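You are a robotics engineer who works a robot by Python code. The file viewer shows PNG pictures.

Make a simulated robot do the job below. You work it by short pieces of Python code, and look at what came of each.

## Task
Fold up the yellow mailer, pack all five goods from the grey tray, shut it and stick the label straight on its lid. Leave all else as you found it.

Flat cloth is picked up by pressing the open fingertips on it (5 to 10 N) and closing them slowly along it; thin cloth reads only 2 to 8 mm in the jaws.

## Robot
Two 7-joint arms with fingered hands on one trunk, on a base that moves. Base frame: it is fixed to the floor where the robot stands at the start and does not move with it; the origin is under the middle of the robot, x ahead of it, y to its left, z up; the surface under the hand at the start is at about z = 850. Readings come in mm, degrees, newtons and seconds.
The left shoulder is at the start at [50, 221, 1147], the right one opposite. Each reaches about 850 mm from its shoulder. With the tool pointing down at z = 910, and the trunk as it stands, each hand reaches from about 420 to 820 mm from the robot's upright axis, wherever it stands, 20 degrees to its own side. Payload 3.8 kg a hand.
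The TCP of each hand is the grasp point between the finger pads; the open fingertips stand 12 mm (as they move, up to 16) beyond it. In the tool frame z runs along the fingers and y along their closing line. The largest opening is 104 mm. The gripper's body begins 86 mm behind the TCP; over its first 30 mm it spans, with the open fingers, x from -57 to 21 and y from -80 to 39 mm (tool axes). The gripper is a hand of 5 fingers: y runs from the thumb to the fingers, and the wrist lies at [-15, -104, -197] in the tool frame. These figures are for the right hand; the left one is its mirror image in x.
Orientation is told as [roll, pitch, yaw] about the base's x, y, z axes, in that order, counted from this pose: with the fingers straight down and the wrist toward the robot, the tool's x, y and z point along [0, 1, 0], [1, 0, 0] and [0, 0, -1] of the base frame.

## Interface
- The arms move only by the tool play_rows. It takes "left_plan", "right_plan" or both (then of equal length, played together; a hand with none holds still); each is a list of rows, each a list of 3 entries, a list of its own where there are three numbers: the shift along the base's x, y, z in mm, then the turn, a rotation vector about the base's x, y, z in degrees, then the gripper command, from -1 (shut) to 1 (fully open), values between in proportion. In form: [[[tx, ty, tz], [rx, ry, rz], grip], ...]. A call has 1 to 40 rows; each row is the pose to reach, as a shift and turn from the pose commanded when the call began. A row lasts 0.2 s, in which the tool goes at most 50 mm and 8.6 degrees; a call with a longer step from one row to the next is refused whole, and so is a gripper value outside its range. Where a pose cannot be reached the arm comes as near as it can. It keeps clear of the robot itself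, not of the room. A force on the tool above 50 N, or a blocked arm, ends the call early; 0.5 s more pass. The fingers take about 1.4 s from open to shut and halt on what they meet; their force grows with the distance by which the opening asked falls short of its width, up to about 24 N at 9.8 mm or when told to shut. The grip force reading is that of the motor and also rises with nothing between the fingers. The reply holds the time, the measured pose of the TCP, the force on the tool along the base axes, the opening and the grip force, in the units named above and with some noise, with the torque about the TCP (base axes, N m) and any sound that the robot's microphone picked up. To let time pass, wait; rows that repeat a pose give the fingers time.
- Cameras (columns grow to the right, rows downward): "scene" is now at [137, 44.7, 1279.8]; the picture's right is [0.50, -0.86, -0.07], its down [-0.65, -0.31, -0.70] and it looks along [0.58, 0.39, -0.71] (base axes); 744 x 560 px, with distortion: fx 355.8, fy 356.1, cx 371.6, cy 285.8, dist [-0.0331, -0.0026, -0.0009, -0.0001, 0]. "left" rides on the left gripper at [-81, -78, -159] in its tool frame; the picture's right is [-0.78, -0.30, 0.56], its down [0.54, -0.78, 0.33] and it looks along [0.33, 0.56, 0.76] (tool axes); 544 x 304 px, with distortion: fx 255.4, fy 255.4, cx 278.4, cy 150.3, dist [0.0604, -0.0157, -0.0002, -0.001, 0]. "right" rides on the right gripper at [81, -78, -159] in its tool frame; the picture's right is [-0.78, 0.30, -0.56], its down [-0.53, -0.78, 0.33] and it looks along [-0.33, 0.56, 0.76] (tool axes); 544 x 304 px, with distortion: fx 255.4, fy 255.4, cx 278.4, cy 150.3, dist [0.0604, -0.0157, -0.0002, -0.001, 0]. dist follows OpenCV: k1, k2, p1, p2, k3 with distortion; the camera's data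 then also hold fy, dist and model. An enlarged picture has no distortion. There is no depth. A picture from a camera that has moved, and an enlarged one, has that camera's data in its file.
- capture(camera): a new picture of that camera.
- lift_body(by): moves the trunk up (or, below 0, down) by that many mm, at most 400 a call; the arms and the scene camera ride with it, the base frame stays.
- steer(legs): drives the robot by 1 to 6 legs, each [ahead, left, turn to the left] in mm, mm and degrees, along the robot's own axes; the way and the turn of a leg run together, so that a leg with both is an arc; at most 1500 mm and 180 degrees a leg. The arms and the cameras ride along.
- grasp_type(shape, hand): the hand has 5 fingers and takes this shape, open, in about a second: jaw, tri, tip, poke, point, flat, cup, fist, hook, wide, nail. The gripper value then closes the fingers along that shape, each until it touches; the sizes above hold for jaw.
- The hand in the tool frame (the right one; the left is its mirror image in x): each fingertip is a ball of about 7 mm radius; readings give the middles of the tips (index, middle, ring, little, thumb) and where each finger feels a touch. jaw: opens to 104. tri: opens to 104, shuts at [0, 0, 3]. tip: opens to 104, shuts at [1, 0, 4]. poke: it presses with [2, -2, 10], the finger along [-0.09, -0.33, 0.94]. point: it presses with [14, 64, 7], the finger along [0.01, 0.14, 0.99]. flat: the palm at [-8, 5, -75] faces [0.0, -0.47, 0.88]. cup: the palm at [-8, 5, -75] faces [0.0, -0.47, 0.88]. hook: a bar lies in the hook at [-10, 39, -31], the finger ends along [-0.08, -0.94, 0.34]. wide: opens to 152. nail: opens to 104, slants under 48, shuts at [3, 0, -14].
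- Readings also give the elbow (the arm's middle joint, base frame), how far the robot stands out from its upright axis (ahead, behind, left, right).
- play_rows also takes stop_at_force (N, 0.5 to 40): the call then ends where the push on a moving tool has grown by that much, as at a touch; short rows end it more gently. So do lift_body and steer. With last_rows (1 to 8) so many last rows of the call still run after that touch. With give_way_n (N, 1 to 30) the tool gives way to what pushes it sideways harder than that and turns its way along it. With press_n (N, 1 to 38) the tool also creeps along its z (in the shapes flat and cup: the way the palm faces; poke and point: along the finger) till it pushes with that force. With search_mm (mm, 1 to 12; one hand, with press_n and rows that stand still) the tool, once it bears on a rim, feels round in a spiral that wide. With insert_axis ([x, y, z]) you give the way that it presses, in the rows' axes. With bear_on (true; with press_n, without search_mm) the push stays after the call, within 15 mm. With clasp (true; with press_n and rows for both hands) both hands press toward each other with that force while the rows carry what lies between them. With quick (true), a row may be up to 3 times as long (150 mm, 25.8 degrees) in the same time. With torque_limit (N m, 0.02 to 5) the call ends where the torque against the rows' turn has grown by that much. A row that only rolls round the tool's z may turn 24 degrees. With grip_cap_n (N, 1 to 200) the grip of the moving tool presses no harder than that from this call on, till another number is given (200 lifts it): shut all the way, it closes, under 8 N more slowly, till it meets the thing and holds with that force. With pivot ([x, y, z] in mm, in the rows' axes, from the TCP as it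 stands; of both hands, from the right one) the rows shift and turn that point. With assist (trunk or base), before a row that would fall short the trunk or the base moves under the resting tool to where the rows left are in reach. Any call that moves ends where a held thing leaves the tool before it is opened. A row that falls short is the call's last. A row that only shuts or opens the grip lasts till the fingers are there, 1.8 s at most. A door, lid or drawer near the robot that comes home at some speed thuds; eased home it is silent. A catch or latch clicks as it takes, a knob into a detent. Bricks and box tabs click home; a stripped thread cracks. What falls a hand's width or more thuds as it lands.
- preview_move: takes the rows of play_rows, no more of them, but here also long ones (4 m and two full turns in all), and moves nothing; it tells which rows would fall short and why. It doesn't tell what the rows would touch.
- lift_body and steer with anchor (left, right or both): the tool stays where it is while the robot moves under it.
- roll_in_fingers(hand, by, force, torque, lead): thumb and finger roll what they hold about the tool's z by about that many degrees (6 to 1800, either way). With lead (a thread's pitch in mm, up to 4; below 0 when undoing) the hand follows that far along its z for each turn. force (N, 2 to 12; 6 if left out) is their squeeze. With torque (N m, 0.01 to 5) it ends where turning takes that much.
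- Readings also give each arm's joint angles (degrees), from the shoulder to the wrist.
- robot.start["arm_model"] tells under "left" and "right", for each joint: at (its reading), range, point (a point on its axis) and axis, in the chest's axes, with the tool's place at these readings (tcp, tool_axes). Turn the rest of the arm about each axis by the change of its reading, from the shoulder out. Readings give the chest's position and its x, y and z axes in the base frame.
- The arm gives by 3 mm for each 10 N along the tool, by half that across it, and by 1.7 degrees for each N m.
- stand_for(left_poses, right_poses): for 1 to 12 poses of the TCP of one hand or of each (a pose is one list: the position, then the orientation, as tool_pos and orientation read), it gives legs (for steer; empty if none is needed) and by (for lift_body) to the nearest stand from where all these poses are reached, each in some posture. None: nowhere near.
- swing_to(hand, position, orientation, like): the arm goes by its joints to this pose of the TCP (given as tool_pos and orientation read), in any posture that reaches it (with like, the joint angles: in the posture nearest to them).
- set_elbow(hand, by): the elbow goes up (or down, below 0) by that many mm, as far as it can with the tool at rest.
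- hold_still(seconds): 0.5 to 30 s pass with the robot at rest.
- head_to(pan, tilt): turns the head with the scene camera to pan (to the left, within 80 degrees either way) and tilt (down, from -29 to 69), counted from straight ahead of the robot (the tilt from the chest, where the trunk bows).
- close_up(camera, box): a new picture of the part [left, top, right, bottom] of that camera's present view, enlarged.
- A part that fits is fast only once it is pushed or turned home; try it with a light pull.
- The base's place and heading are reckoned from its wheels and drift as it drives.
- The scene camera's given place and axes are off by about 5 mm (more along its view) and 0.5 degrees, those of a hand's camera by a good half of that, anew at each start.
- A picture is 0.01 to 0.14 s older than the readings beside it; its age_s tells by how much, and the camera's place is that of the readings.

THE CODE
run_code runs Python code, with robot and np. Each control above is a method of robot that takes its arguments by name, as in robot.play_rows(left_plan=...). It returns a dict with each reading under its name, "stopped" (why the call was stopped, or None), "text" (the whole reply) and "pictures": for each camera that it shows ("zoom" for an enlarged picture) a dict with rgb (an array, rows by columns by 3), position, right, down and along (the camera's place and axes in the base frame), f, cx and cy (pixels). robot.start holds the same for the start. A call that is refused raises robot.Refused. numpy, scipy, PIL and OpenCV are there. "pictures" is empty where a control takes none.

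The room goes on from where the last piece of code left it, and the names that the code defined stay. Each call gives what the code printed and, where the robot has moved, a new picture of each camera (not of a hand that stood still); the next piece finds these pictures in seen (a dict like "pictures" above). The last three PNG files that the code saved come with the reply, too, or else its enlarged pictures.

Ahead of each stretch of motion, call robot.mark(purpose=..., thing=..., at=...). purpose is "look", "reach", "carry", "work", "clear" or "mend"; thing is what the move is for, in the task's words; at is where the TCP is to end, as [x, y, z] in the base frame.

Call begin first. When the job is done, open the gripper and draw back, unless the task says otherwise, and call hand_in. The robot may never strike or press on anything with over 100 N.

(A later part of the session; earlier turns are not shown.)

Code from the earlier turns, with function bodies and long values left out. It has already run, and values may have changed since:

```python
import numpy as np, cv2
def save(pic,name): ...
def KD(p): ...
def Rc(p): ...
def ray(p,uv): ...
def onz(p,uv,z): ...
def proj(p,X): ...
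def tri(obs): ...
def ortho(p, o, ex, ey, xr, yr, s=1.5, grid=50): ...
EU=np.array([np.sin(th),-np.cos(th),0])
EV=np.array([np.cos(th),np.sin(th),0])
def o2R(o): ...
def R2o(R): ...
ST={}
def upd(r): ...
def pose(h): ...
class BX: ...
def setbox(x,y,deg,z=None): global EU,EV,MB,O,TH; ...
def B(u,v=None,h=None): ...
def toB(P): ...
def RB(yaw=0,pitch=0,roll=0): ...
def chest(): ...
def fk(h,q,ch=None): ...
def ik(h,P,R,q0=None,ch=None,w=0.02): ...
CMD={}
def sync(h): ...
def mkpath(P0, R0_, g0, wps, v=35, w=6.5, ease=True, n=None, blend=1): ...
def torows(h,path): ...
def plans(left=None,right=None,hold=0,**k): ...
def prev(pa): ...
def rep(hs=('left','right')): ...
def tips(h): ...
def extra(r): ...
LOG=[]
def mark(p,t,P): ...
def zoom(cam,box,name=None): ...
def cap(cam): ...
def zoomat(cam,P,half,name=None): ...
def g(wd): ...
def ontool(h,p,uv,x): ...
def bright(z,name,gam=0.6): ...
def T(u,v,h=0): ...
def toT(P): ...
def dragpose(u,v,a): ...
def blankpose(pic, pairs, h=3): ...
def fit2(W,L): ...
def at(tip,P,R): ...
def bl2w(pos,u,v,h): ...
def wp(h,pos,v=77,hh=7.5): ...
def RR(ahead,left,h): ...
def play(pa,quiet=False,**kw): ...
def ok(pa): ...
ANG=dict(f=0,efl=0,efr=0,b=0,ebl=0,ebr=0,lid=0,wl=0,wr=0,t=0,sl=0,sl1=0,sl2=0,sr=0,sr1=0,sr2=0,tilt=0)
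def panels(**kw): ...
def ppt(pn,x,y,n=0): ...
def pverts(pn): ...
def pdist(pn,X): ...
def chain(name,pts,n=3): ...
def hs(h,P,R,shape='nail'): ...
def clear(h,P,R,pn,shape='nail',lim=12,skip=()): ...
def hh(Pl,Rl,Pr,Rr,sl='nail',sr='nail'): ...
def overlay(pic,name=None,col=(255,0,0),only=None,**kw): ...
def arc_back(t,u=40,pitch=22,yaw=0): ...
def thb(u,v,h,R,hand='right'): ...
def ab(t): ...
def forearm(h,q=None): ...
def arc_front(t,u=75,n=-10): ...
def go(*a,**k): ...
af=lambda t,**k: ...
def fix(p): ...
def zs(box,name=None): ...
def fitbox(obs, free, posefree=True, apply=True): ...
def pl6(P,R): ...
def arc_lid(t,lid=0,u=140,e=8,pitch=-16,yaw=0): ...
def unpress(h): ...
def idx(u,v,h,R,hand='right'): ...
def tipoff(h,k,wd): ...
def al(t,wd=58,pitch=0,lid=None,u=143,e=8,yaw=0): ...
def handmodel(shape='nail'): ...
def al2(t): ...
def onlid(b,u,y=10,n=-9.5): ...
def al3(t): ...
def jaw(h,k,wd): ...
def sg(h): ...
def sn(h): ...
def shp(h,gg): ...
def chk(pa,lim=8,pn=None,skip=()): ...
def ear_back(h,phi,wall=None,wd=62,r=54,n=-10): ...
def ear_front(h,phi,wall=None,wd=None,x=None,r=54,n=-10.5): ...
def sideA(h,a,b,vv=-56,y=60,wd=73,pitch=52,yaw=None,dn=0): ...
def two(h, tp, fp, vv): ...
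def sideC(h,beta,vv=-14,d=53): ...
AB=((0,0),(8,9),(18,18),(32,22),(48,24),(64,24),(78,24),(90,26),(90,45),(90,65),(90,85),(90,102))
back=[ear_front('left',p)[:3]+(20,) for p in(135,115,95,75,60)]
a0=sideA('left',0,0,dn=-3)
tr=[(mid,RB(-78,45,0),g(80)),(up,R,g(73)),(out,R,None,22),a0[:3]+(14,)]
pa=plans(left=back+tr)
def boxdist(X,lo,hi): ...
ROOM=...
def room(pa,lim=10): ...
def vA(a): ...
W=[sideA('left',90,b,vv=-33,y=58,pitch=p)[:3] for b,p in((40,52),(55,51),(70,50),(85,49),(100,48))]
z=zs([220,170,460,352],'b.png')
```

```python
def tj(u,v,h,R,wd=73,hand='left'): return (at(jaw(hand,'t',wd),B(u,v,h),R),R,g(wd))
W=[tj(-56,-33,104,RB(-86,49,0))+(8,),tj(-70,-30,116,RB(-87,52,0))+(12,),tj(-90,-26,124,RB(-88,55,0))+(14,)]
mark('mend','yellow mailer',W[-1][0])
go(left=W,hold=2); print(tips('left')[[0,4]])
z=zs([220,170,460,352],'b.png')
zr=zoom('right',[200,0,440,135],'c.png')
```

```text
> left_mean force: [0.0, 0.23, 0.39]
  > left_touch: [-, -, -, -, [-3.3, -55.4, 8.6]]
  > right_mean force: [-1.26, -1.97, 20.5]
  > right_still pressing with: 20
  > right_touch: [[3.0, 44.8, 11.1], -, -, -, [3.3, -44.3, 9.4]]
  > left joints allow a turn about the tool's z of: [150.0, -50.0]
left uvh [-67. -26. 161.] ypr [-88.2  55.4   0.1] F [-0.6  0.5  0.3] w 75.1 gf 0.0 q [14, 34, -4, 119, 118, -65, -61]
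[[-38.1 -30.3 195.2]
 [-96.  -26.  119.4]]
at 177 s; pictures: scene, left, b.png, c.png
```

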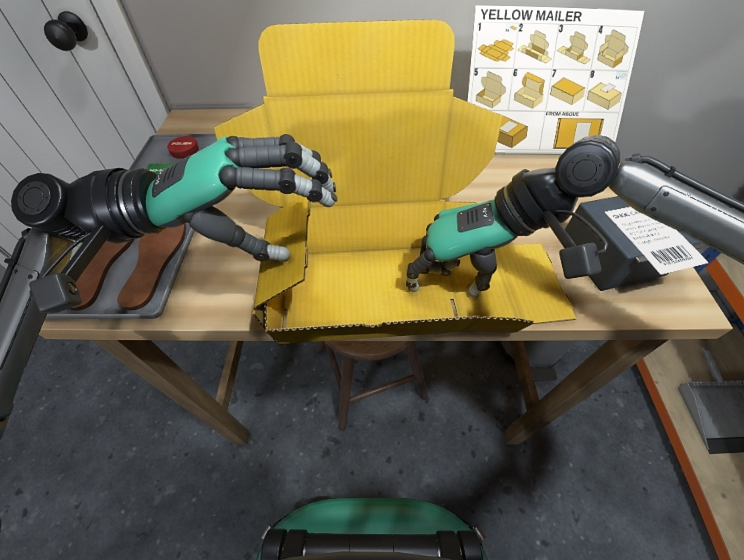

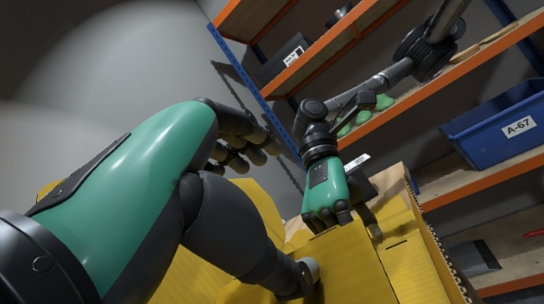

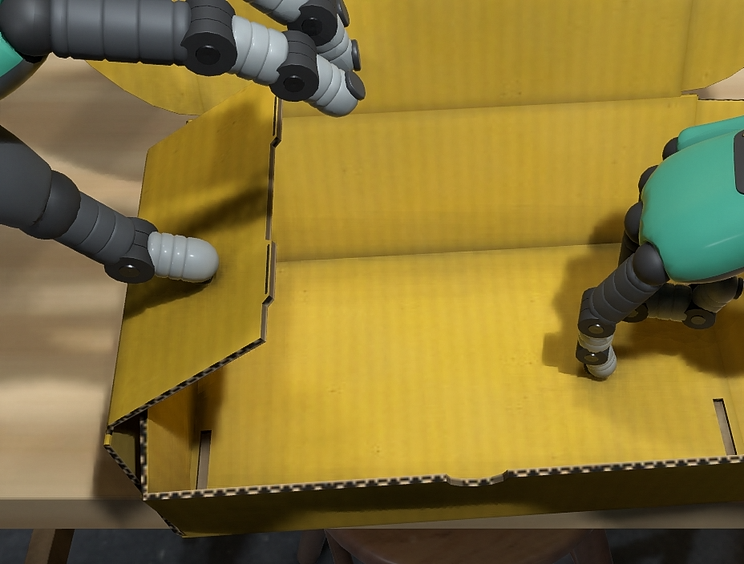

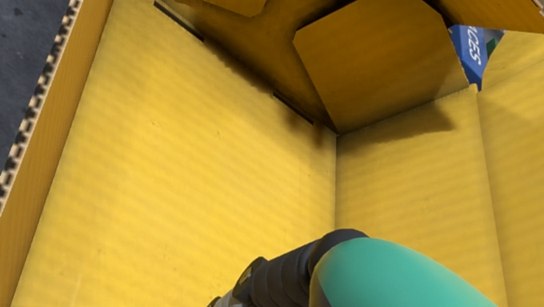

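```python
ANG.update(sl=78,sl1=40,sl2=35,efl=88,ebl=85,f=74)
obs=[(z,(108,441),'sl',(-76,78.5)),(z,(114,428),'sl2',(-72,0)),(z,(266,343),'sl2',(-68.5,72.5)),(z,(146,494),'f',(-118.7,75)),(z,(476,478),'f',(0,75)),(z,(696,96),'b',(118.7,75)),(z,(144,418),'efl',(70,45))]
fitbox(obs,['sl','sl1','sl2','f','b','efl'],posefree=False)
overlay(z,'a.png'); pn=panels(); print(ppt(pn['sl2'],0,0),ppt(pn['sl2'],0,72.5))
```

```text
centre T [-1.5 65.5  0. ] ang 4.5 {'sl': 79.8, 'sl1': 48.7, 'sl2': 18.2, 'f': 70.5, 'b': 68.6, 'efl': 87.2} res mm [ 1.9  1.7  2.   6.5  3.7  0.8 14. ]
[-128.3    0.    85.2] [-67.6   0.  125. ]
at 177 s; pictures: a.png
```

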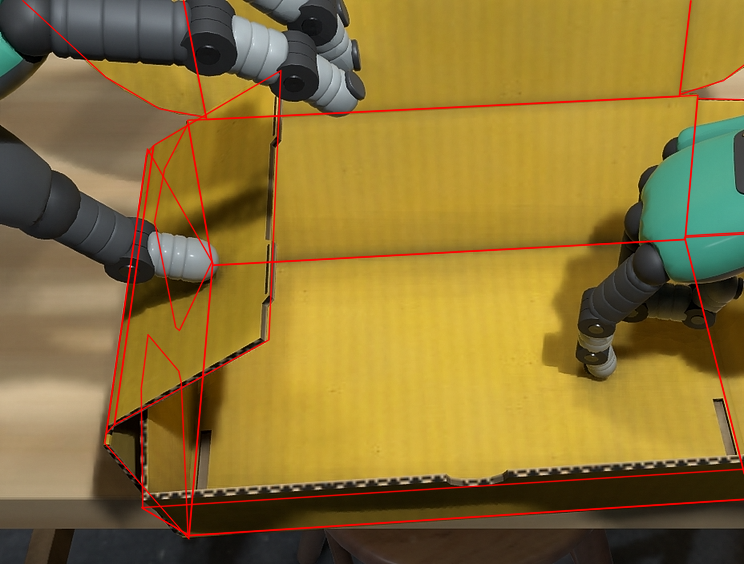

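```python
ANG.update(f=74,b=69)
def sideC(h,beta,vv=-14,out=1.5):
    d=np.interp(beta,[-90,-65,-45,-25,0,30],[47,48,50,53,57,62])
    t=np.radians(beta); hx=np.interp(beta,[-90,-45,0,30],[112,113,114.5,117])+out; hz=np.interp(beta,[-90,0,30],[80,84,85])
    fp=(hx-d*np.cos(t)+10*np.sin(t),hz+d*np.sin(t)+10*np.cos(t))
    tp=(129.5+out*0.7,np.interp(beta,[-75,-45,0,30],[36,43,52,56]))
    b=90-beta; k='s'+sn(h)
    return two(h,tp,fp,vv)+(panels(**{k:90,k+'1':b/2,k+'2':b/2,'ef'+sn(h):90,'eb'+sn(h):90}),)
W=[tj(-120,-21,108,RB(-89,55,0),75),tj(-139,-17,93,RB(-90,55,0),76),tj(-142,-14,74,RB(-90,54,0),77)]+[sideC('left',b)[:3]+(10,) for b in(32,20,8,-4,-16,-28)]
for w_ in W: print(toB(w_[0]),round((w_[2]+1)*52))
room(plans(left=W))
mark('work','yellow mailer',W[-1][0])
go(left=W,v=14,hold=3); print(tips('left'))
z=zs([220,170,460,352],'b.png')
zr=zoom('right',[200,0,440,135],'c.png')
```

```text
[-96.1 -20.6 146.5] 75
[-114.8  -17.   132. ] 76
[-116.8  -14.   112.9] 77
[-102.6  -14.    93. ] 77
[-99.  -14.   86.7] 74
[-96.7 -14.   79.9] 71
[-95.7 -14.   72.9] 66
[-96.2 -14.   65.8] 61
[-97.8 -14.   59.1] 55
room {}
  > left_mean force: [6.45, -8.36, 42.56]
  > left_touch: [-, -, -, -, [-5.1, -7.4, 5.2]]
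  > right_mean force: [0.19, 1.01, 20.1]
  > right_still pressing with: 20
  > right_touch: [[3.5, 47.1, 11.2], -, -, -, [2.3, -43.4, 9.8]]
  > left joints allow a turn about the tool's z of: [150.0, -120.0]
left uvh [-91.2 -15.1  83.5] ypr [-90.   18.1   0.6] F [13.1  5.2 47.1] w 53.4 gf 0.1 q [30, 46, -20, 118, 95, -75, -45]
[[-57.  -20.9  90.5]
 [-55.8  -3.8  90.9]
 [-57.6  11.6  95. ]
 [-61.8  25.6 103.4]
 [-99.2 -17.7  84.4]]
at 182 s; pictures: scene, left, b.png, c.png
```

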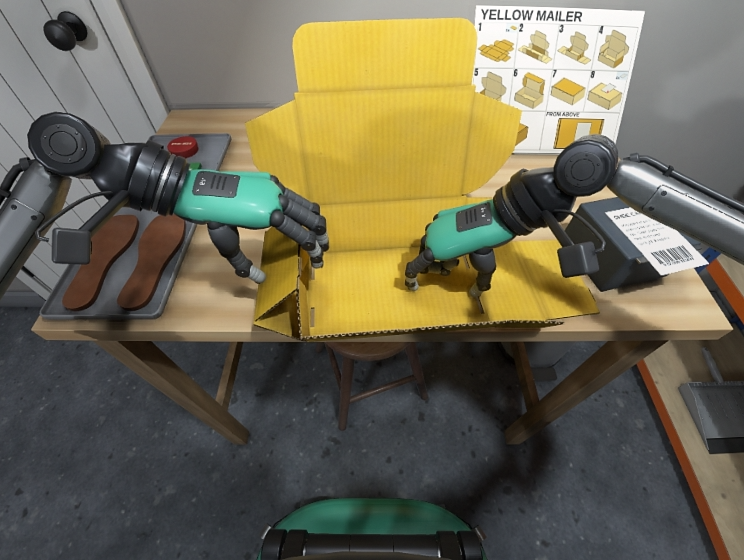

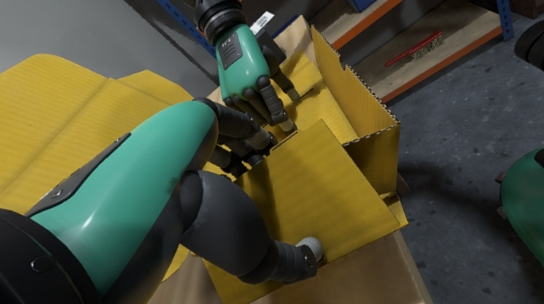

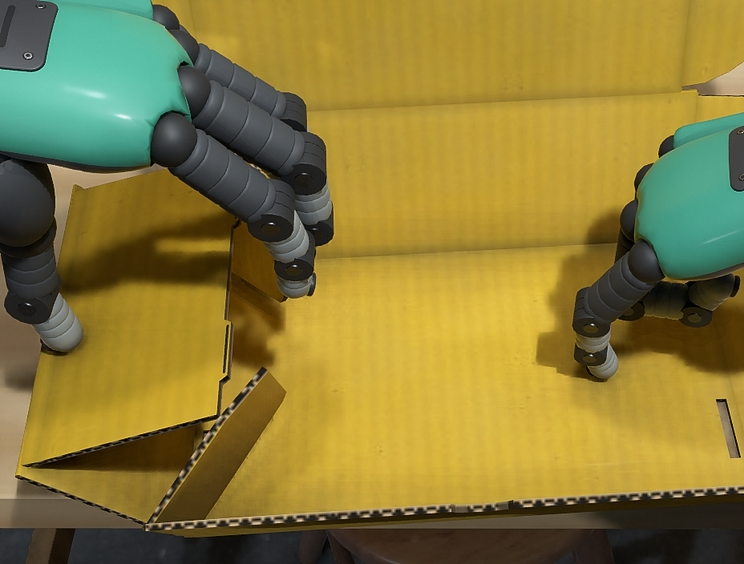

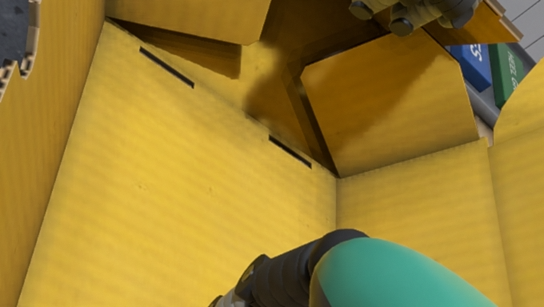

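```python
P,R=pose('left')
mark('mend','yellow mailer',P+[0,0,60]-15*EU)
go(left=[(P+[0,0,8]-4*EU,None,None,16),(P+[0,0,45]-12*EU,RB(-90,25,0),g(66),14),(P+[0,0,75]-20*EU,RB(-90,35,0),g(80),16)],force=True)
print(tips('left'),tips('right')[[0,4]])
z=zs([200,130,620,400],'b.png')
```

```text
> right_touch: [-, -, -, -, [-2.2, -45.8, 9.9]]
  > left joints allow a turn about the tool's z of: [150.0, -80.0]
left uvh [-107.8  -13.1  180.2] ypr [-89.8  36.1   0.8] F [-0.4 -0.3 -0.8] w 79.8 gf 0.0 q [28, 43, -4, 118, 112, -76, -46]
[[ -67.   -19.7  204.7]
 [ -67.8   -2.   204.4]
 [ -69.9   15.5  209.2]
 [ -78.5   28.8  221.3]
 [-144.6  -12.2  149.5]] [[ 61.9  -0.4  10.6]
 [145.8 -14.1  10.5]]
at 185 s; pictures: scene, left, b.png
```

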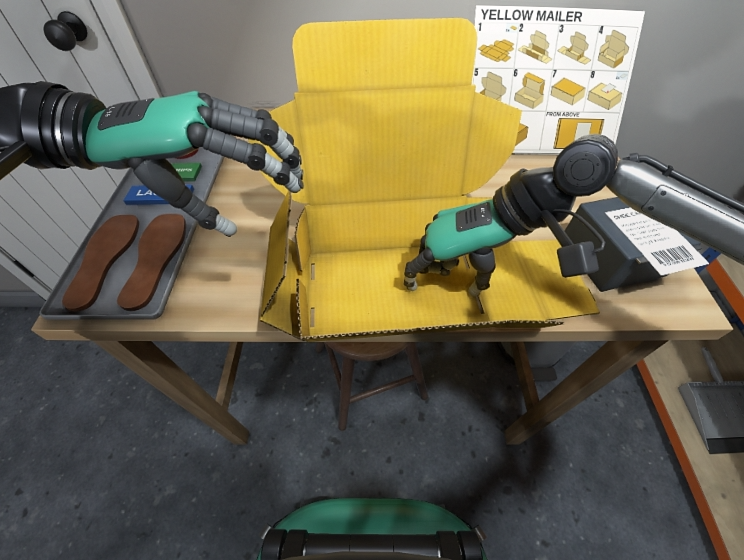

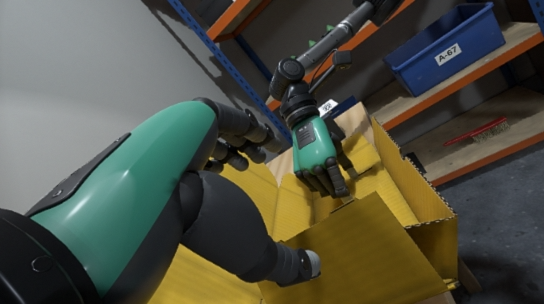

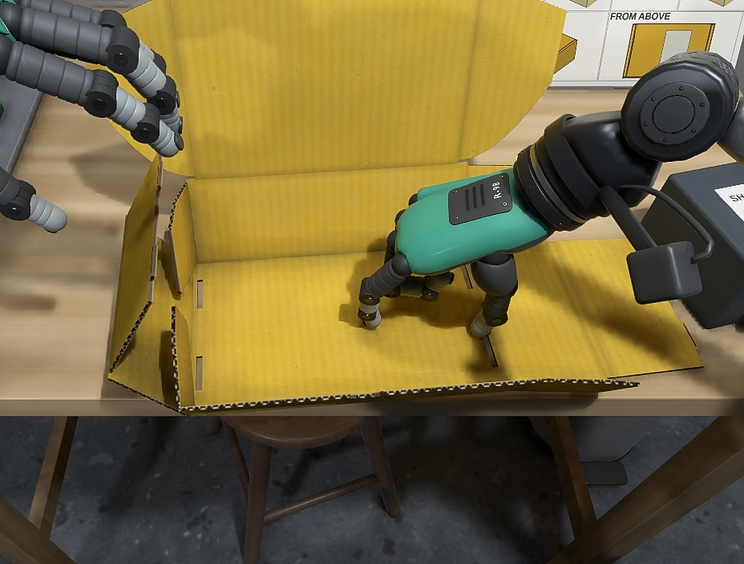

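```python
za=zs([235,170,435,350],'a.png'); zb=zs([430,190,640,350],'b.png')
rep(); print(LOG[-1]['text'])
```

```text
left uvh [-107.8  -13.1  180.2] ypr [-89.8  36.1   0.8] F [-0.4 -0.3 -0.8] w 79.8 gf 0.0 q [28, 43, -4, 118, 112, -76, -46]
right uvh [104.   -8.4  13.1] ypr [79.5 -0.1  0.2] F [-1.1  0.3  1.6] w 70.0 gf 0.1 q [62, 55, -63, 113, 91, -63, -36]
time_s: 185.3
left_tool_pos: [314.0, 354.3, 1030.2]
left_orientation: [0.8, -36.1, -70.2]
left_wrist_force: [-0.4, 0.3, -0.8]
left_wrist_torque: [-0.02, 0.0, -0.01]
left_width: 79.8
left_grasp_force: 0.0
left_shape: jaw
left_fingertips: [[-6.8, 47.4, 4.2], [11.0, 46.6, 4.2], [28.5, 47.8, -0.6], [42.1, 48.0, -15.3], [1.0, -47.8, 3.2]]
left_joint angles: [27.5, 43.3, -4.4, 118.4, 111.7, -75.5, -46.4]
left_elbow: [-21.7, 578.7, 955.5]
right_tool_pos: [389.5, 156.4, 863.1]
right_orientation: [0.2, 0.1, 99.1]
right_wrist_force: [-0.1, 1.1, 1.6]
right_wrist_torque: [-0.11, 0.0, 0.02]
right_width: 70.0
right_grasp_force: 0.1
right_shape: nail
right_fingertips: [[-0.2, 42.8, 2.4], [-7.7, -4.0, -46.3], [-24.4, -7.8, -55.2], [-36.2, -8.0, -62.0], [-2.1, -42.2, 2.7]]
right_touch: [-, -, -, -, [-2.2, -45.8, 9.9]]
right_joint angles: [62.3, 54.9, -63.2, 112.6, 91.1, -63.1, -35.7]
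right_elbow: [274.3, -239.9, 1046.4]
left joints allow a turn about the tool's z of: [150.0, -80.0]
trunk travel left (down, up): [-225.0, 231.0]
robot x, y, heading: [-48.9, 135.6, 15.4]
stands out: [496.0, 376.0, 497.0, 520.0]
chest position: [-41.4, 140.0, 1152.5]
chest axes: [[0.9544, 0.2633, -0.1406], [-0.266, 0.964, -0.0003], [0.1355, 0.0377, 0.9901]]
head pan, tilt: [0.0, 45.9]
at 185 s; pictures: a.png, b.png
```

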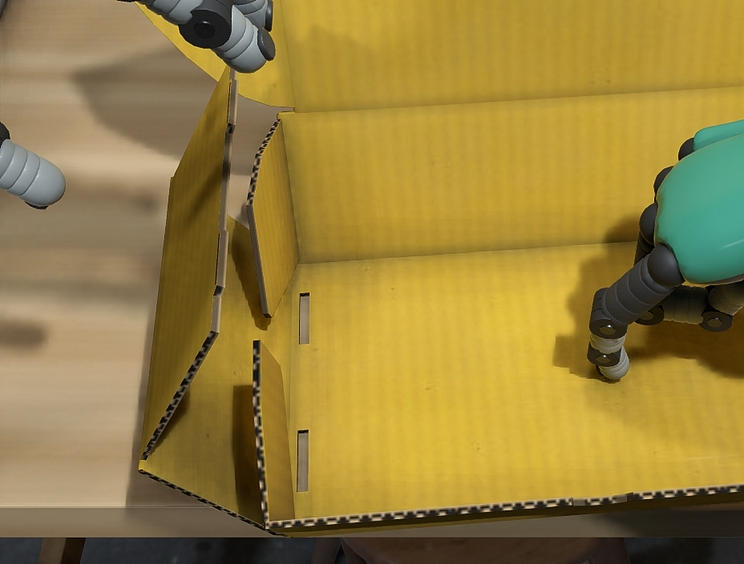

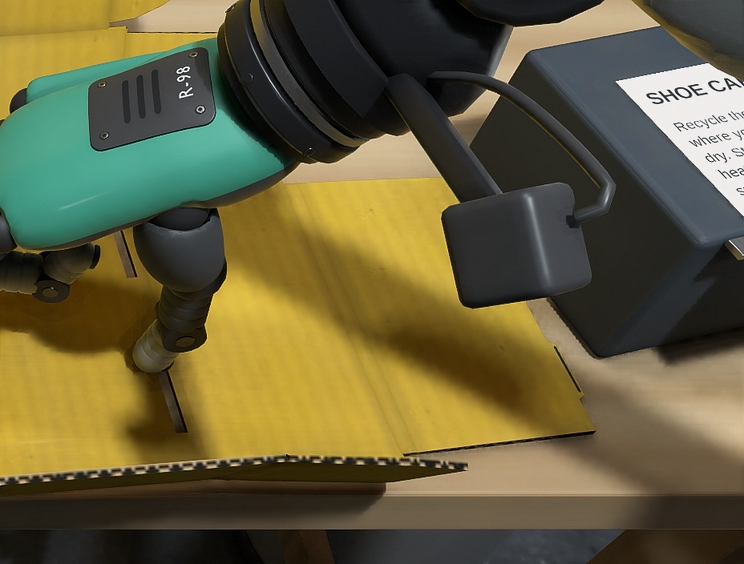

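```python
c=B(30,8,0); setbox(c[0],c[1],TH); ANG.update(sl=55,sl1=35,sl2=25,f=60,b=69,efl=82,ebl=80)
obs=[(zb,(595,431),'sr2',(-68.5,72.5)),(zb,(441,178),'sr2',(68.5,72.5)),(za,(299,263),'base',(-118.7,74.5)),(za,(304,292),'base',(-115,54.5)),(za,(302,491),'base',(-115,-54.5)),(zb,(182,432),'base',(115,-54.5)),
(za,(141,463),'sl',(-76,78.5)),(za,(149,456),'sl2',(-72,0)),(za,(217,332),'sl2',(-68.5,72.5)),(za,(268,522),'f',(-118.7,75)),(zb,(288,456),'f',(118.7,75)),(za,(281,113),'b',(-118.7,75)),(zb,(128,27),'b',(118.7,75)),(za,(258,341),'efl',(57,70)),(za,(252,206),'ebl',(57,70)),(za,(269,316),'ebl',(6,70)),(zb,(467,464),'efr',(57,70))]
fitbox(obs,['sl','sl1','sl2','f','b','efl','ebl','efr'])
overlay(za,'a.png'); pn=panels(); print(ppt(pn['sl'],0,78.5),ppt(pn['sl2'],0,0),ppt(pn['sl2'],0,72.5))
print('table edge',toB(T(-280,3)),toB(T(0,3)),toB(T(280,3)))
print('disp corner now',toT(onz(zb,(597,357),850)), 'panel corner',toT(B(ppt(pn['sr2'],68.5,72.5))))
rep(); print(tips('right')[[0,4]])
```

```text
centre T [34.3 72.6  0. ] ang 5.6 {'sl': 52.7, 'sl1': 83.6, 'sl2': -16.5, 'f': 65.3, 'b': 65.3, 'efl': 87.9, 'ebl': 84.2, 'efr': -5.6} res mm [1.5 4.6 0.8 0.6 0.6 0.4 2.8 2.3 0.4 1.4 0.6 1.7 0.4 0.7 0.1 0.1 0.4]
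[-166.3    0.    64.9] [-161.2    0.    69.8] [-125.1    0.   132.7]
table edge [-319.6  -38.6    0. ] [-41.  -65.9   0. ] [237.7 -93.2   0. ]
disp corner now [333.6  68.3   0. ] panel corner [303.  167.8   2.5]
left uvh [-144.4  -14.7  180.2] ypr [-90.9  36.1   0.8] F [-0.4 -0.3 -0.8] w 79.8 gf 0.0 q [28, 43, -4, 118, 112, -76, -46]
right uvh [ 67.5 -14.   13.1] ypr [78.4 -0.1  0.2] F [-1.1  0.3  1.6] w 70.0 gf 0.1 q [62, 55, -63, 113, 91, -63, -36]
[[ 25.6  -5.2  10.6]
 [109.2 -20.4  10.5]]
at 185 s; pictures: a.png
```

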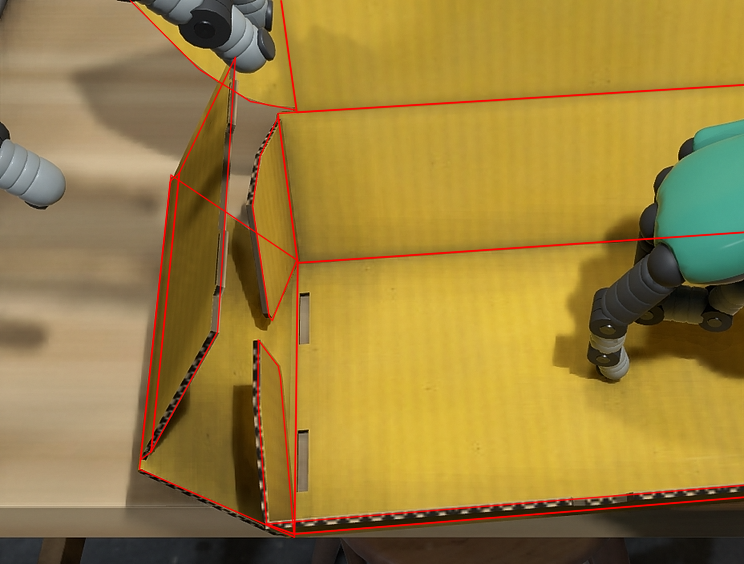

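```python
ANG.update(sl1=50,sl2=17,lid=8)
def nudge_back(h,t,n=-10,u=160,wd=80):
    s=sg(h); lid=ANG['lid']+np.interp(t,[65,92],[0,7]); pn=panels(b=t,lid=lid)
    R=RB(s*90,45,0); return at(jaw(h,'i',wd),B(ppt(pn['lid'],s*u,82,n)),R),R,g(wd),pn
def nudge_front(h,t,n=-10.5,u=100,wd=80):
    s=sg(h); pn=panels(f=t); R=RB(s*90,40,0); return at(jaw(h,'t',wd),B(ppt(pn['f'],s*u,64,n)),R),R,g(wd),pn
for t in(65,80,92):
    P,R,gg,pn=nudge_back('left',t); print(toB(P),clear('left',P,R,pn,shape=80,lim=9),clear('right',*pose('right'),pn,shape=('n',70),lim=15,skip=('base','sr')))
    P,R,gg,pn=nudge_front('left',t); print(toB(P),clear('left',P,R,pn,shape=80,lim=9),hh(P,R,*pose('right'),80,('n',70)))
Wb0=[(B(-225,60,160),RB(-90,42,0),None),nudge_back('left',65,n=-22,u=200)[:3],nudge_back('left',65,n=-18)[:3]+(22,)]
Wb1=[nudge_back('left',t)[:3]+(16,) for t in(68,76,84,92)]
Wb2=[nudge_back('left',80,u=165)[:3]+(20,),nudge_back('left',74,u=200)[:3]+(22,)]
Wf0=[(B(-215,-30,135),RB(-90,42,0),None),(B(-170,-125,110),RB(-90,40,0),None),nudge_front('left',65,n=-22)[:3]]
Wf1=[nudge_front('left',t)[:3]+(12,) for t in(68,80,92)]
Wf2=[nudge_front('left',74)[:3]+(16,),nudge_front('left',72,n=-18,u=135)[:3]+(22,)]
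pa=plans(left=Wb0); chk(pa); print(ok(pa))
pa=plans(left=Wb0+Wb1+Wb2+Wf0+Wf1+Wf2); print(len(pa['left']),ok(pa)); chk({'left':pa['left'][21:31]}); room(pa)
```

```text
[-195.9  145.7  115. ] {('itip', 'wl'): 5.2, ('fin', 'wl'): -3.6} {}
[ -65.  -111.1   88.7] {('ttip', 'f'): 2.9, ('thb', 'f'): -5.1, ('thb', 'efl'): -4.3} (81, 'itip', 'palm')
[-195.9  100.8  127.7] {('itip', 'wl'): 5.2, ('fin', 'wl'): 4.2} {}
[-65.  -96.   96.3] {('ttip', 'f'): 3.0, ('thb', 'f'): -1.4, ('thb', 'efl'): -0.8} (73, 'itip', 'palm')
[-195.9   63.5  127.8] {('itip', 'wl'): 5.2, ('fin', 'wl'): 8.6} {('palm', 'wr'): 11.0}
[-65.  -82.8  99.5] {('ttip', 'f'): 3.0, ('thb', 'f'): 1.5, ('thb', 'efl'): 2.0, ('thb', 'sl2'): -0.4} (67, 'itip', 'palm')
10 rows; near: {('l', 'fin', 'wl'): (4.9, 9)} hands (156, 'itip', 'idx', 0)
True
36 True
10 rows; near: {('l', 'thb', 'f'): (-6.8, 8), ('l', 'thb', 'efl'): (-5.6, 8), ('l', 'ttip', 'f'): (-3.6, 9)} hands (74, 'itip', 'palm', 9)
room {}
at 185 s; pictures: scene
```

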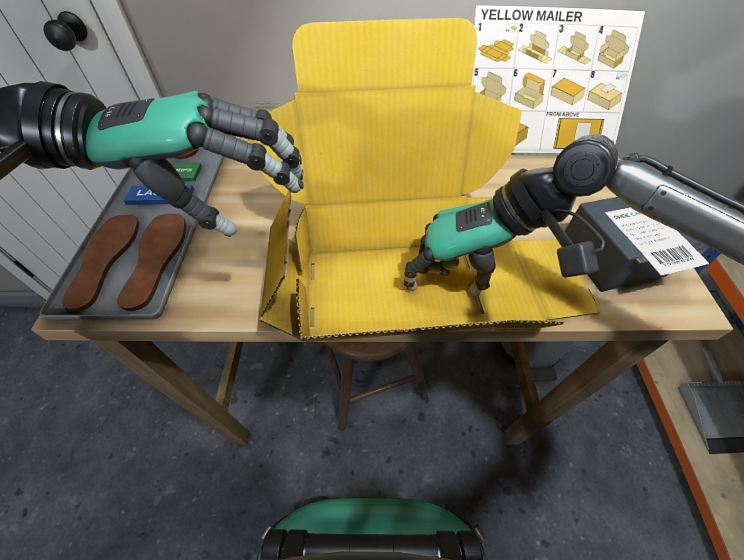

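```python
sync('right')
mark('mend','yellow mailer',Wb1[-1][0])
go(right=[(None,None,None)],hold=4,press_n=20,bear_on=True,quiet=True)
go(left=Wb0+Wb1,hold=2)
z=zs([200,0,620,400]); overlay(z,'a.png',b=92,lid=15)
go(left=Wb2)
z=zs([200,0,620,400]); overlay(z,'b.png',b=76,lid=8)
```

```text
> left_mean force: [0.12, -0.02, -0.07]
  > right_mean force: [-0.84, -0.77, 17.52]
  > right_still pressing with: 20
  > right_touch: [[3.4, 45.7, 9.7], -, -, -, [-1.6, -47.9, 10.5]]
  > right joints allow a turn about the tool's z of: [170.0, -160.0]
  > left_mean force: [2.59, 2.04, -0.63]
  > left_touch: [[-10.3, 45.9, 5.0], -, -, -, -]
  > right_mean force: [-2.71, -1.9, 20.24]
  > right_still pressing with: 20
  > right_touch: [[4.0, 46.0, 9.9], -, -, -, [-2.2, -47.1, 10.2]]
  > left joints allow a turn about the tool's z of: [120.0, -220.0]
left uvh [-190.7   64.3  151.6] ypr [-89.1  46.    0. ] F [-1.3  3.3 -0.8] w 77.8 gf 0.0 q [32, 37, -3, 94, 117, -82, -63]
  > right_still pressing with: 20
  > right_touch: [[2.7, 45.8, 10.4], -, -, -, [-2.7, -46.8, 9.7]]
  > left joints allow a turn about the tool's z of: [90.0, -250.0]
left uvh [-230.4  123.6  147.1] ypr [-89.7  46.2   0.4] F [-0.9 -0.1  0.2] w 78.8 gf 0.0 q [45, 36, -8, 73, 118, -91, -71]
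at 193 s; pictures: scene, left, a.png, b.png
```

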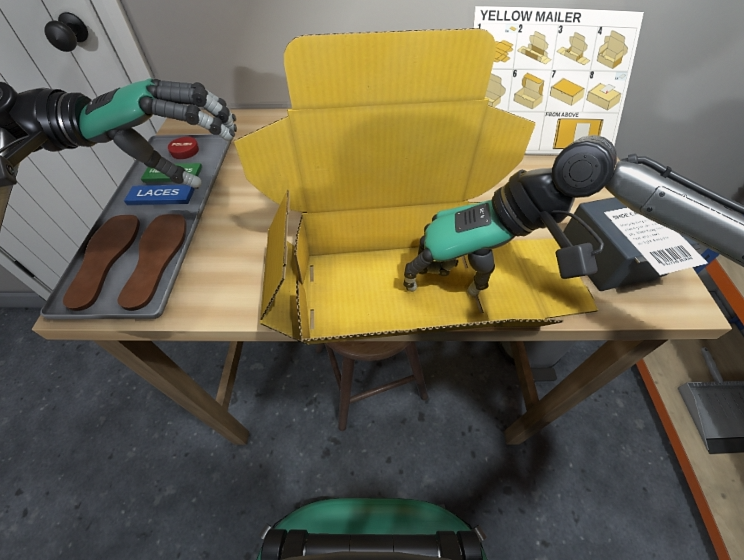

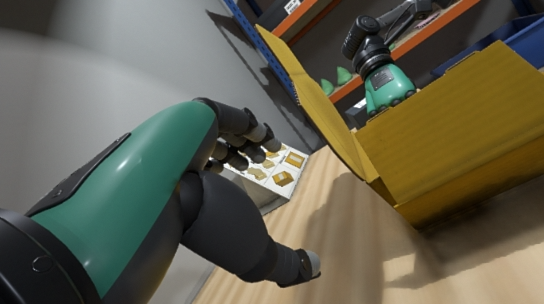

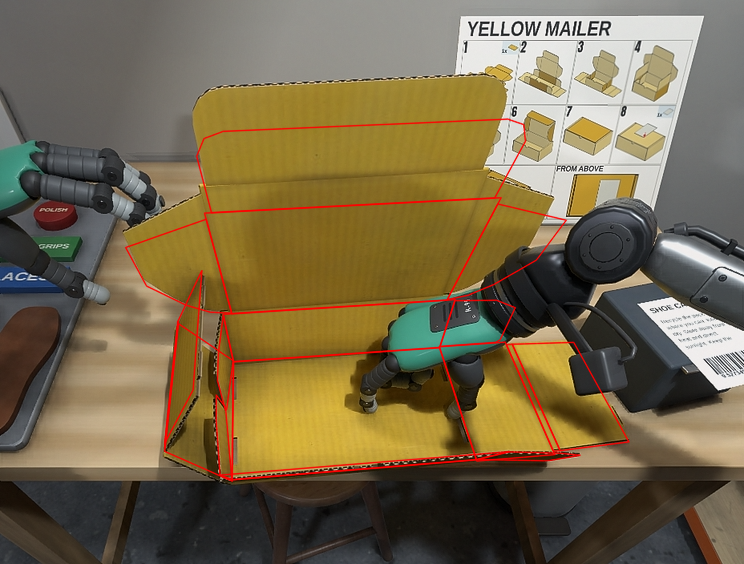

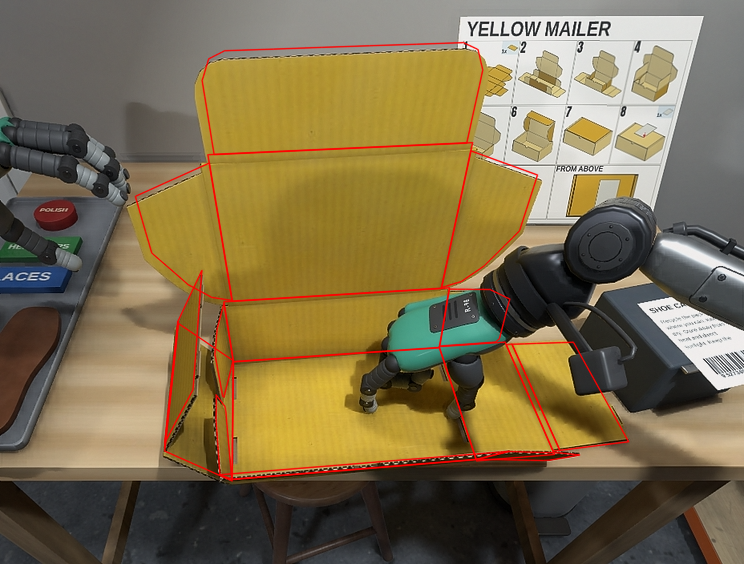

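```python
_play2=play
def play(pa,quiet=False,**kw):
    r=_play2(pa,quiet=quiet,**kw)
    for h in pa:
        d=np.linalg.norm(pose(h)[0]-CMD[h][0]); F=np.linalg.norm(ST[h+'_wrist_force'])
        if d>4.0 and F<2.5: print('  resync',h,round(d,1)); sync(h)
    return r
sync('left'); ANG.update(b=77,lid=10)
def nudge_front(h,t,n=-10.5,u=92,wd=80):
    s=sg(h); pn=panels(f=t); R=RB(s*83,40,0); return at(jaw(h,'t',wd),B(ppt(pn['f'],s*u,64,n)),R),R,g(wd),pn
Wf0=[(B(-222,-30,125),RB(-90,42,0),None),(B(-175,-120,105),RB(-88,40,0),None),nudge_front('left',65,n=-24)[:3]]
Wf1=[nudge_front('left',t)[:3]+(12,) for t in(68,80,93)]
Wf2=[nudge_front('left',74)[:3]+(16,),nudge_front('left',72,n=-20,u=135)[:3]+(22,)]
pa=plans(left=Wf0); chk(pa); print(ok(plans(left=Wf0+Wf1+Wf2)))
for t in(65,80,93):
    P,R,gg,pn=nudge_front('left',t); print(toB(P),clear('left',P,R,pn,shape=80,lim=9))
```

```text
13 rows; near: {} hands (79, 'itip', 'palm', 12)
True
[ -57.3 -106.8   88.7] {('ttip', 'f'): 2.9, ('thb', 'f'): -2.9, ('thb', 'efl'): 1.7}
[-57.3 -91.7  96.3] {('ttip', 'f'): 2.9, ('thb', 'f'): 0.7, ('thb', 'efl'): 4.3}
[-57.3 -77.4  99.6] {('ttip', 'f'): 3.0, ('thb', 'f'): 3.8, ('thb', 'efl'): 6.7, ('thb', 'sl2'): 3.1}
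at 193 s; pictures: scene
```

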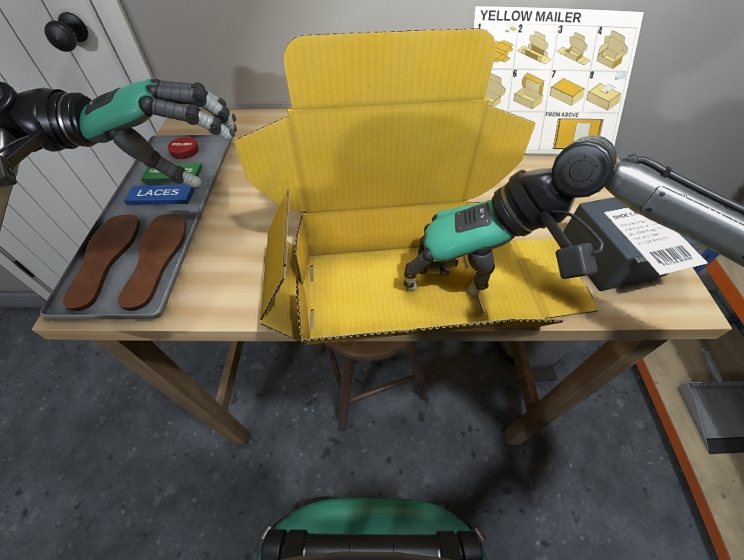

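```python
mark('mend','yellow mailer',Wf1[-1][0])
go(left=Wf0+Wf1,hold=2)
go(left=Wf2)
za=zs([235,170,435,350],'a.png'); zb=zs([430,190,640,350],'b.png')
```

```text
> left_mean force: [-0.79, -0.49, -0.05]
  > left_touch: [-, -, -, -, [6.8, -47.1, 3.1]]
  > right_mean force: [-1.55, -1.93, 20.51]
  > right_still pressing with: 20
  > right_touch: [[3.1, 45.0, 10.1], -, -, -, [-1.1, -44.5, 10.3]]
  > left joints allow a turn about the tool's z of: [180.0, -20.0]
left uvh [-58.  -80.5  99.7] ypr [-83.3  40.2   0.1] F [ 0.  -1.1  0.3] w 83.3 gf 0.0 q [5, 34, -10, 134, 90, -59, -46]
  > right_still pressing with: 20
  > right_touch: [[2.8, 45.1, 11.3], -, -, -, [-0.9, -45.5, 10.5]]
  > left joints allow a turn about the tool's z of: [180.0, -10.0]
left uvh [-100.  -111.    89.6] ypr [-83.4  40.3   0.1] F [ 0.3 -0.1  0. ] w 79.6 gf 0.1 q [-9, 37, 2, 139, 98, -60, -54]
at 200 s; pictures: scene, left, a.png, b.png
```

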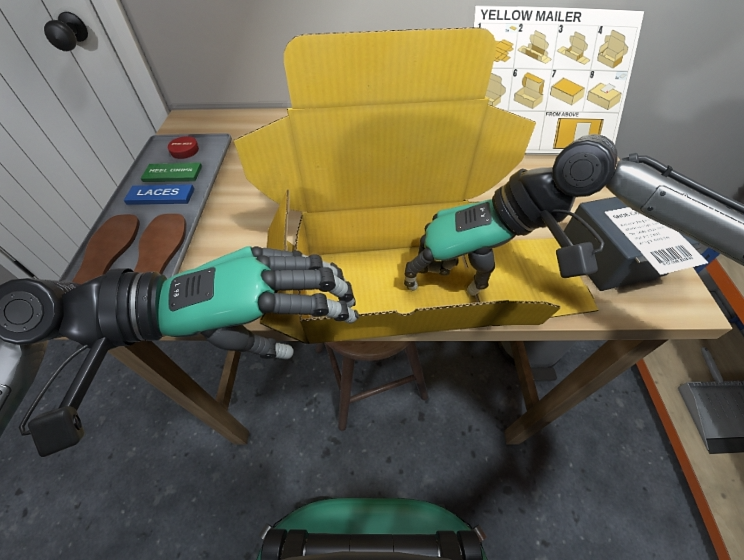

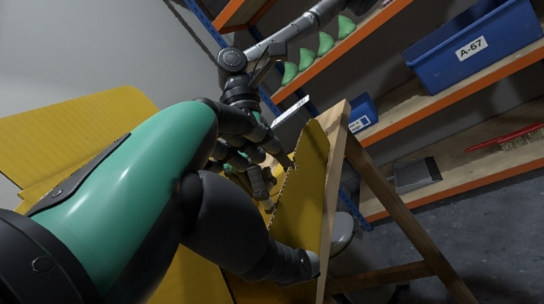

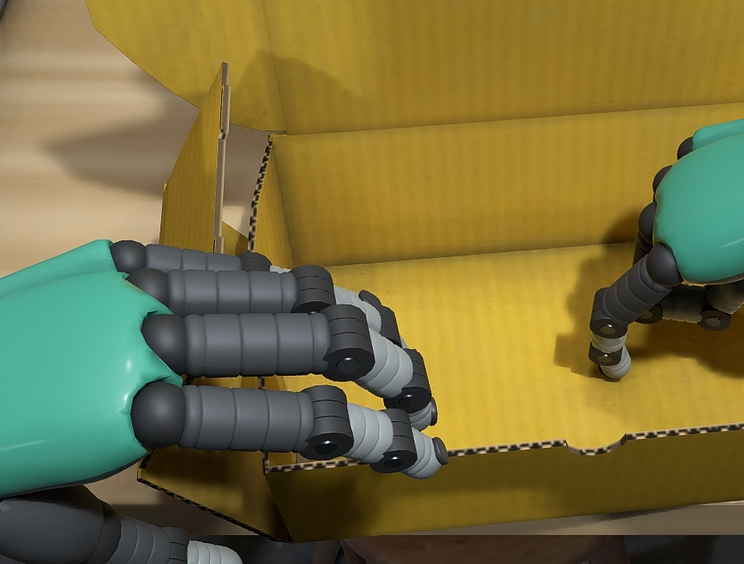

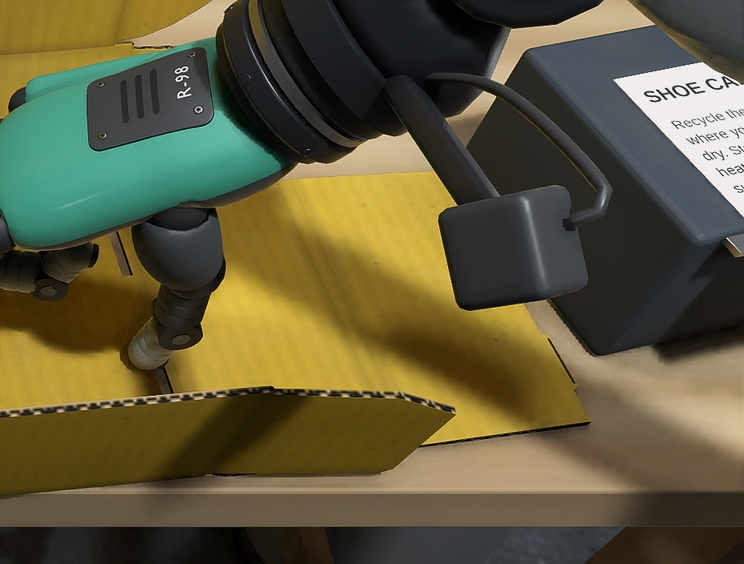

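```python
obs=[(zb,(590,421),'sr2',(-68.5,72.5)),(za,(296,266),'base',(-118.7,74.5)),(za,(137,477),'sl',(-76,78.5)),(za,(228,68),'sl2',(68.5,72.5)),(za,(267,467),'f',(-118.7,75)),(zb,(272,387),'f',(118.7,75)),(za,(272,135),'b',(-118.7,75)),(zb,(133,46),'b',(118.7,75)),(zb,(455,409),'efr',(57,70)),(zb,(128,275),'base',(115,24.5))]
fitbox(obs,['f','b','sl','sl1'])
def sideB(h,a,vv=-14,wd=104,n=-10.6,r=None,pitch=55):
    s=sg(h); k='s'+sn(h); pn=panels(**{k:a}); r=np.interp(a,[50,88],[54,52]) if r is None else r
    R=RB(s*90,pitch,0); return at(jaw(h,'t',wd),B(ppt(pn[k],vv,r,n)),R),R,g(wd),pn
for a in(53,65,77,88):
    P,R,gg,pn=sideB('left',a); print(a,toB(P),clear('left',P,R,pn,shape=104,lim=14))
b0=sideB('left',ANG['sl'],n=-19)
R=b0[1]
Wa=[(B(-195,-110,88),RB(-87,48,0),g(95)),(b0[0]-55*EU-60*EV+[0,0,8],R,1.0),(b0[0]-45*EU+[0,0,4],R,1.0),b0[:3]+(20,)]
pa=plans(left=Wa); chk(pa,lim=10); room(pa); print(ok(pa))
```

```text
centre T [34. 71.  0.] ang 6.4 {'f': 82.4, 'b': 80.2, 'sl': 50.7, 'sl1': 55.8} res mm [0.9 0.9 1.  1.  0.4 1.  0.7 1.5 0.8 0.4]
53 [-127.3  -14.    89.5] {('ttip', 'sl'): 2.8, ('thb', 'sl'): 12.0, ('thb', 'sl1'): 12.5}
65 [-118.5  -14.    96.7] {('ttip', 'sl'): 2.8, ('itip', 'sl2'): 12.8}
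77 [-108.6  -14.   101.8] {('ttip', 'efl'): 12.0, ('ttip', 'sl'): 2.9}
88 [-98.9 -14.  104.5] {('ttip', 'efl'): 2.2, ('ttip', 'sl'): 2.9}
10 rows; near: {('l', 'fin', 'sl2'): (7.9, 7), ('l', 'itip', 'sl2'): (-2.9, 7)} hands (114, 'itip', 'idx', 0)
room {}
True
at 200 s; pictures: scene
```

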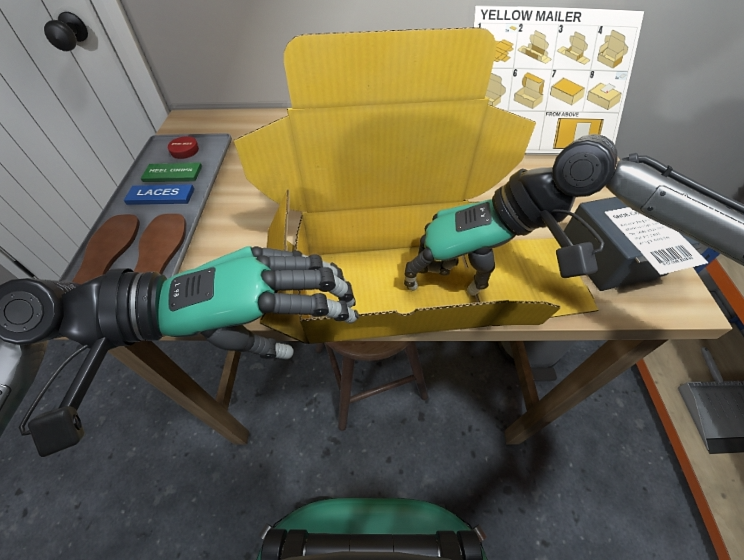

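```python
b0=sideB('left',ANG['sl'],n=-16); R=b0[1]
Wa=[(b0[0]-112*EV+[0,0,3],R,1.0),(b0[0]-60*EV+[0,0,1],R,1.0,28),b0[:3]+(24,)]
pa=plans(left=Wa); chk(pa,lim=10); room(pa)
Wb=[sideB('left',a)[:3]+(11,) for a in(55,66,77,87)]
mark('work','yellow mailer',Wb[-1][0])
go(left=Wa+Wb,hold=2); print(tips('left'))
z=zs([235,170,435,350],'b.png'); overlay(z,'a.png',sl=87,efl=89,ebl=89)
zr=zoom('right',[200,0,440,135],'c.png')
```

```text
9 rows; near: {('l', 'ttip', 'sl'): (7.7, 5)} hands (111, 'itip', 'idx', 0)
room {}
  > left_mean force: [0.0, 1.33, -0.76]
  > left_touch: [-, -, -, -, [-0.2, -54.6, 6.6]]
  > right_mean force: [-1.79, -2.27, 20.59]
  > right_still pressing with: 20
  > right_touch: [[2.4, 44.6, 10.3], -, -, -, [-0.6, -45.4, 9.7]]
  > left joints allow a turn about the tool's z of: [140.0, -200.0]
left uvh [-101.5  -14.6  104.5] ypr [-90.4  54.9   0.1] F [-1.6  0.1 -1.3] w 99.1 gf 0.0 q [12, 28, -4, 112, 115, -70, -69]
[[ -65.   -21.4  150.3]
 [ -64.1   -3.6  149.9]
 [ -67.5   13.1  152.9]
 [ -84.4   28.5  162.3]
 [-134.1  -14.2   55.3]]
at 203 s; pictures: scene, left, b.png, a.png, c.png
```

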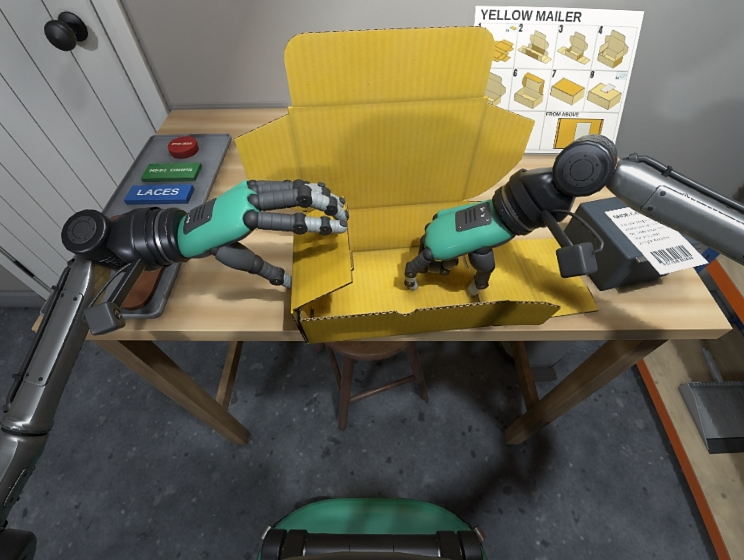

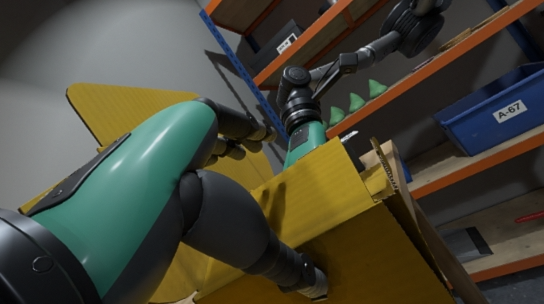

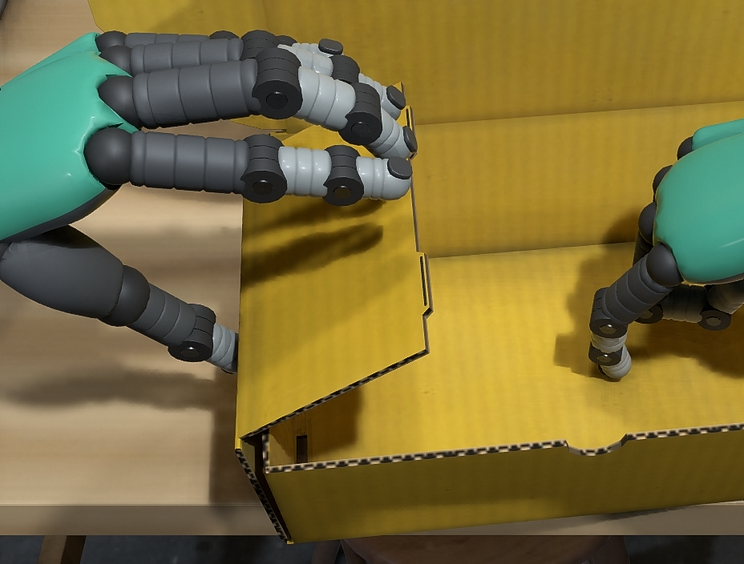

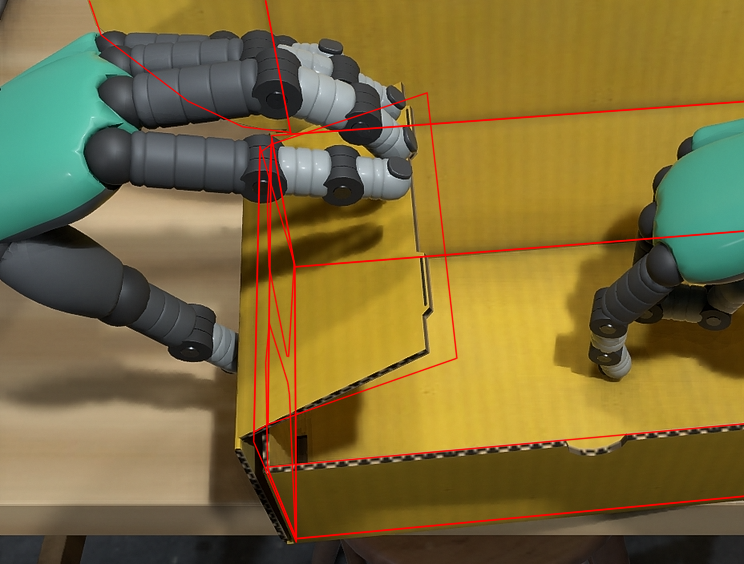

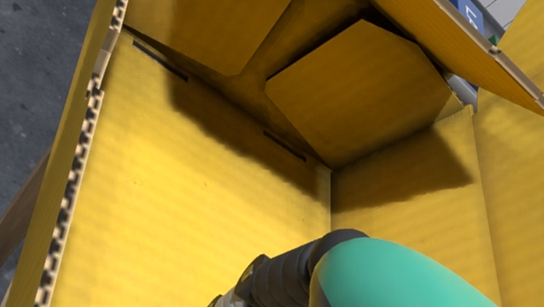

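```python
def sideC(h,beta,vv=-14,out=1.5):
    d=np.interp(beta,[-90,-65,-45,-25,0,30],[50,51,52,54,57,61])
    t=np.radians(beta); hx=np.interp(beta,[-90,-45,0,30],[112,113,114.5,117])+out; hz=np.interp(beta,[-90,0,30],[80,84,85])
    fp=(hx-d*np.cos(t)+10*np.sin(t),hz+d*np.sin(t)+10*np.cos(t))
    tp=(130,np.interp(beta,[-75,-45,0,30],[40,46,53,55]))
    b=90-beta; k='s'+sn(h)
    return two(h,tp,fp,vv)+(panels(**{k:90,k+'1':b/2,k+'2':b/2,'ef'+sn(h):90,'eb'+sn(h):90}),)
W=[sideC('left',b)[:3] for b in(32,20,8,-4,-16,-28)]
mark('work','yellow mailer',W[-1][0])
go(left=W,v=6,w=3,hold=2,stop_at_force=11); print(tips('left'))
z=zs([235,170,435,350],'b.png')
zr=zoom('right',[200,0,440,135],'c.png')
```

```text
> left_mean force: [1.59, -1.26, 4.29]
  > left_touch: [[-5.9, 36.1, 8.6], [11.3, 40.1, 11.8], -, -, -]
  > right_mean force: [-0.95, -2.13, 20.97]
  > right_still pressing with: 20
  > right_touch: [[2.7, 46.2, 10.4], -, -, -, [-1.2, -45.9, 9.7]]
  > left joints allow a turn about the tool's z of: [160.0, -110.0]
left uvh [-95.8 -15.7  62.3] ypr [-89.9  15.3   0. ] F [2.  0.9 3.4] w 61.9 gf 5.3 q [32, 40, -25, 119, 86, -75, -39]
[[ -57.   -21.6   68.1]
 [ -54.9   -4.5   70.1]
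 [ -61.7   11.9   70.1]
 [ -64.    27.1   84.8]
 [-130.9  -15.4   49.7]]
at 207 s; pictures: scene, left, b.png, c.png
```

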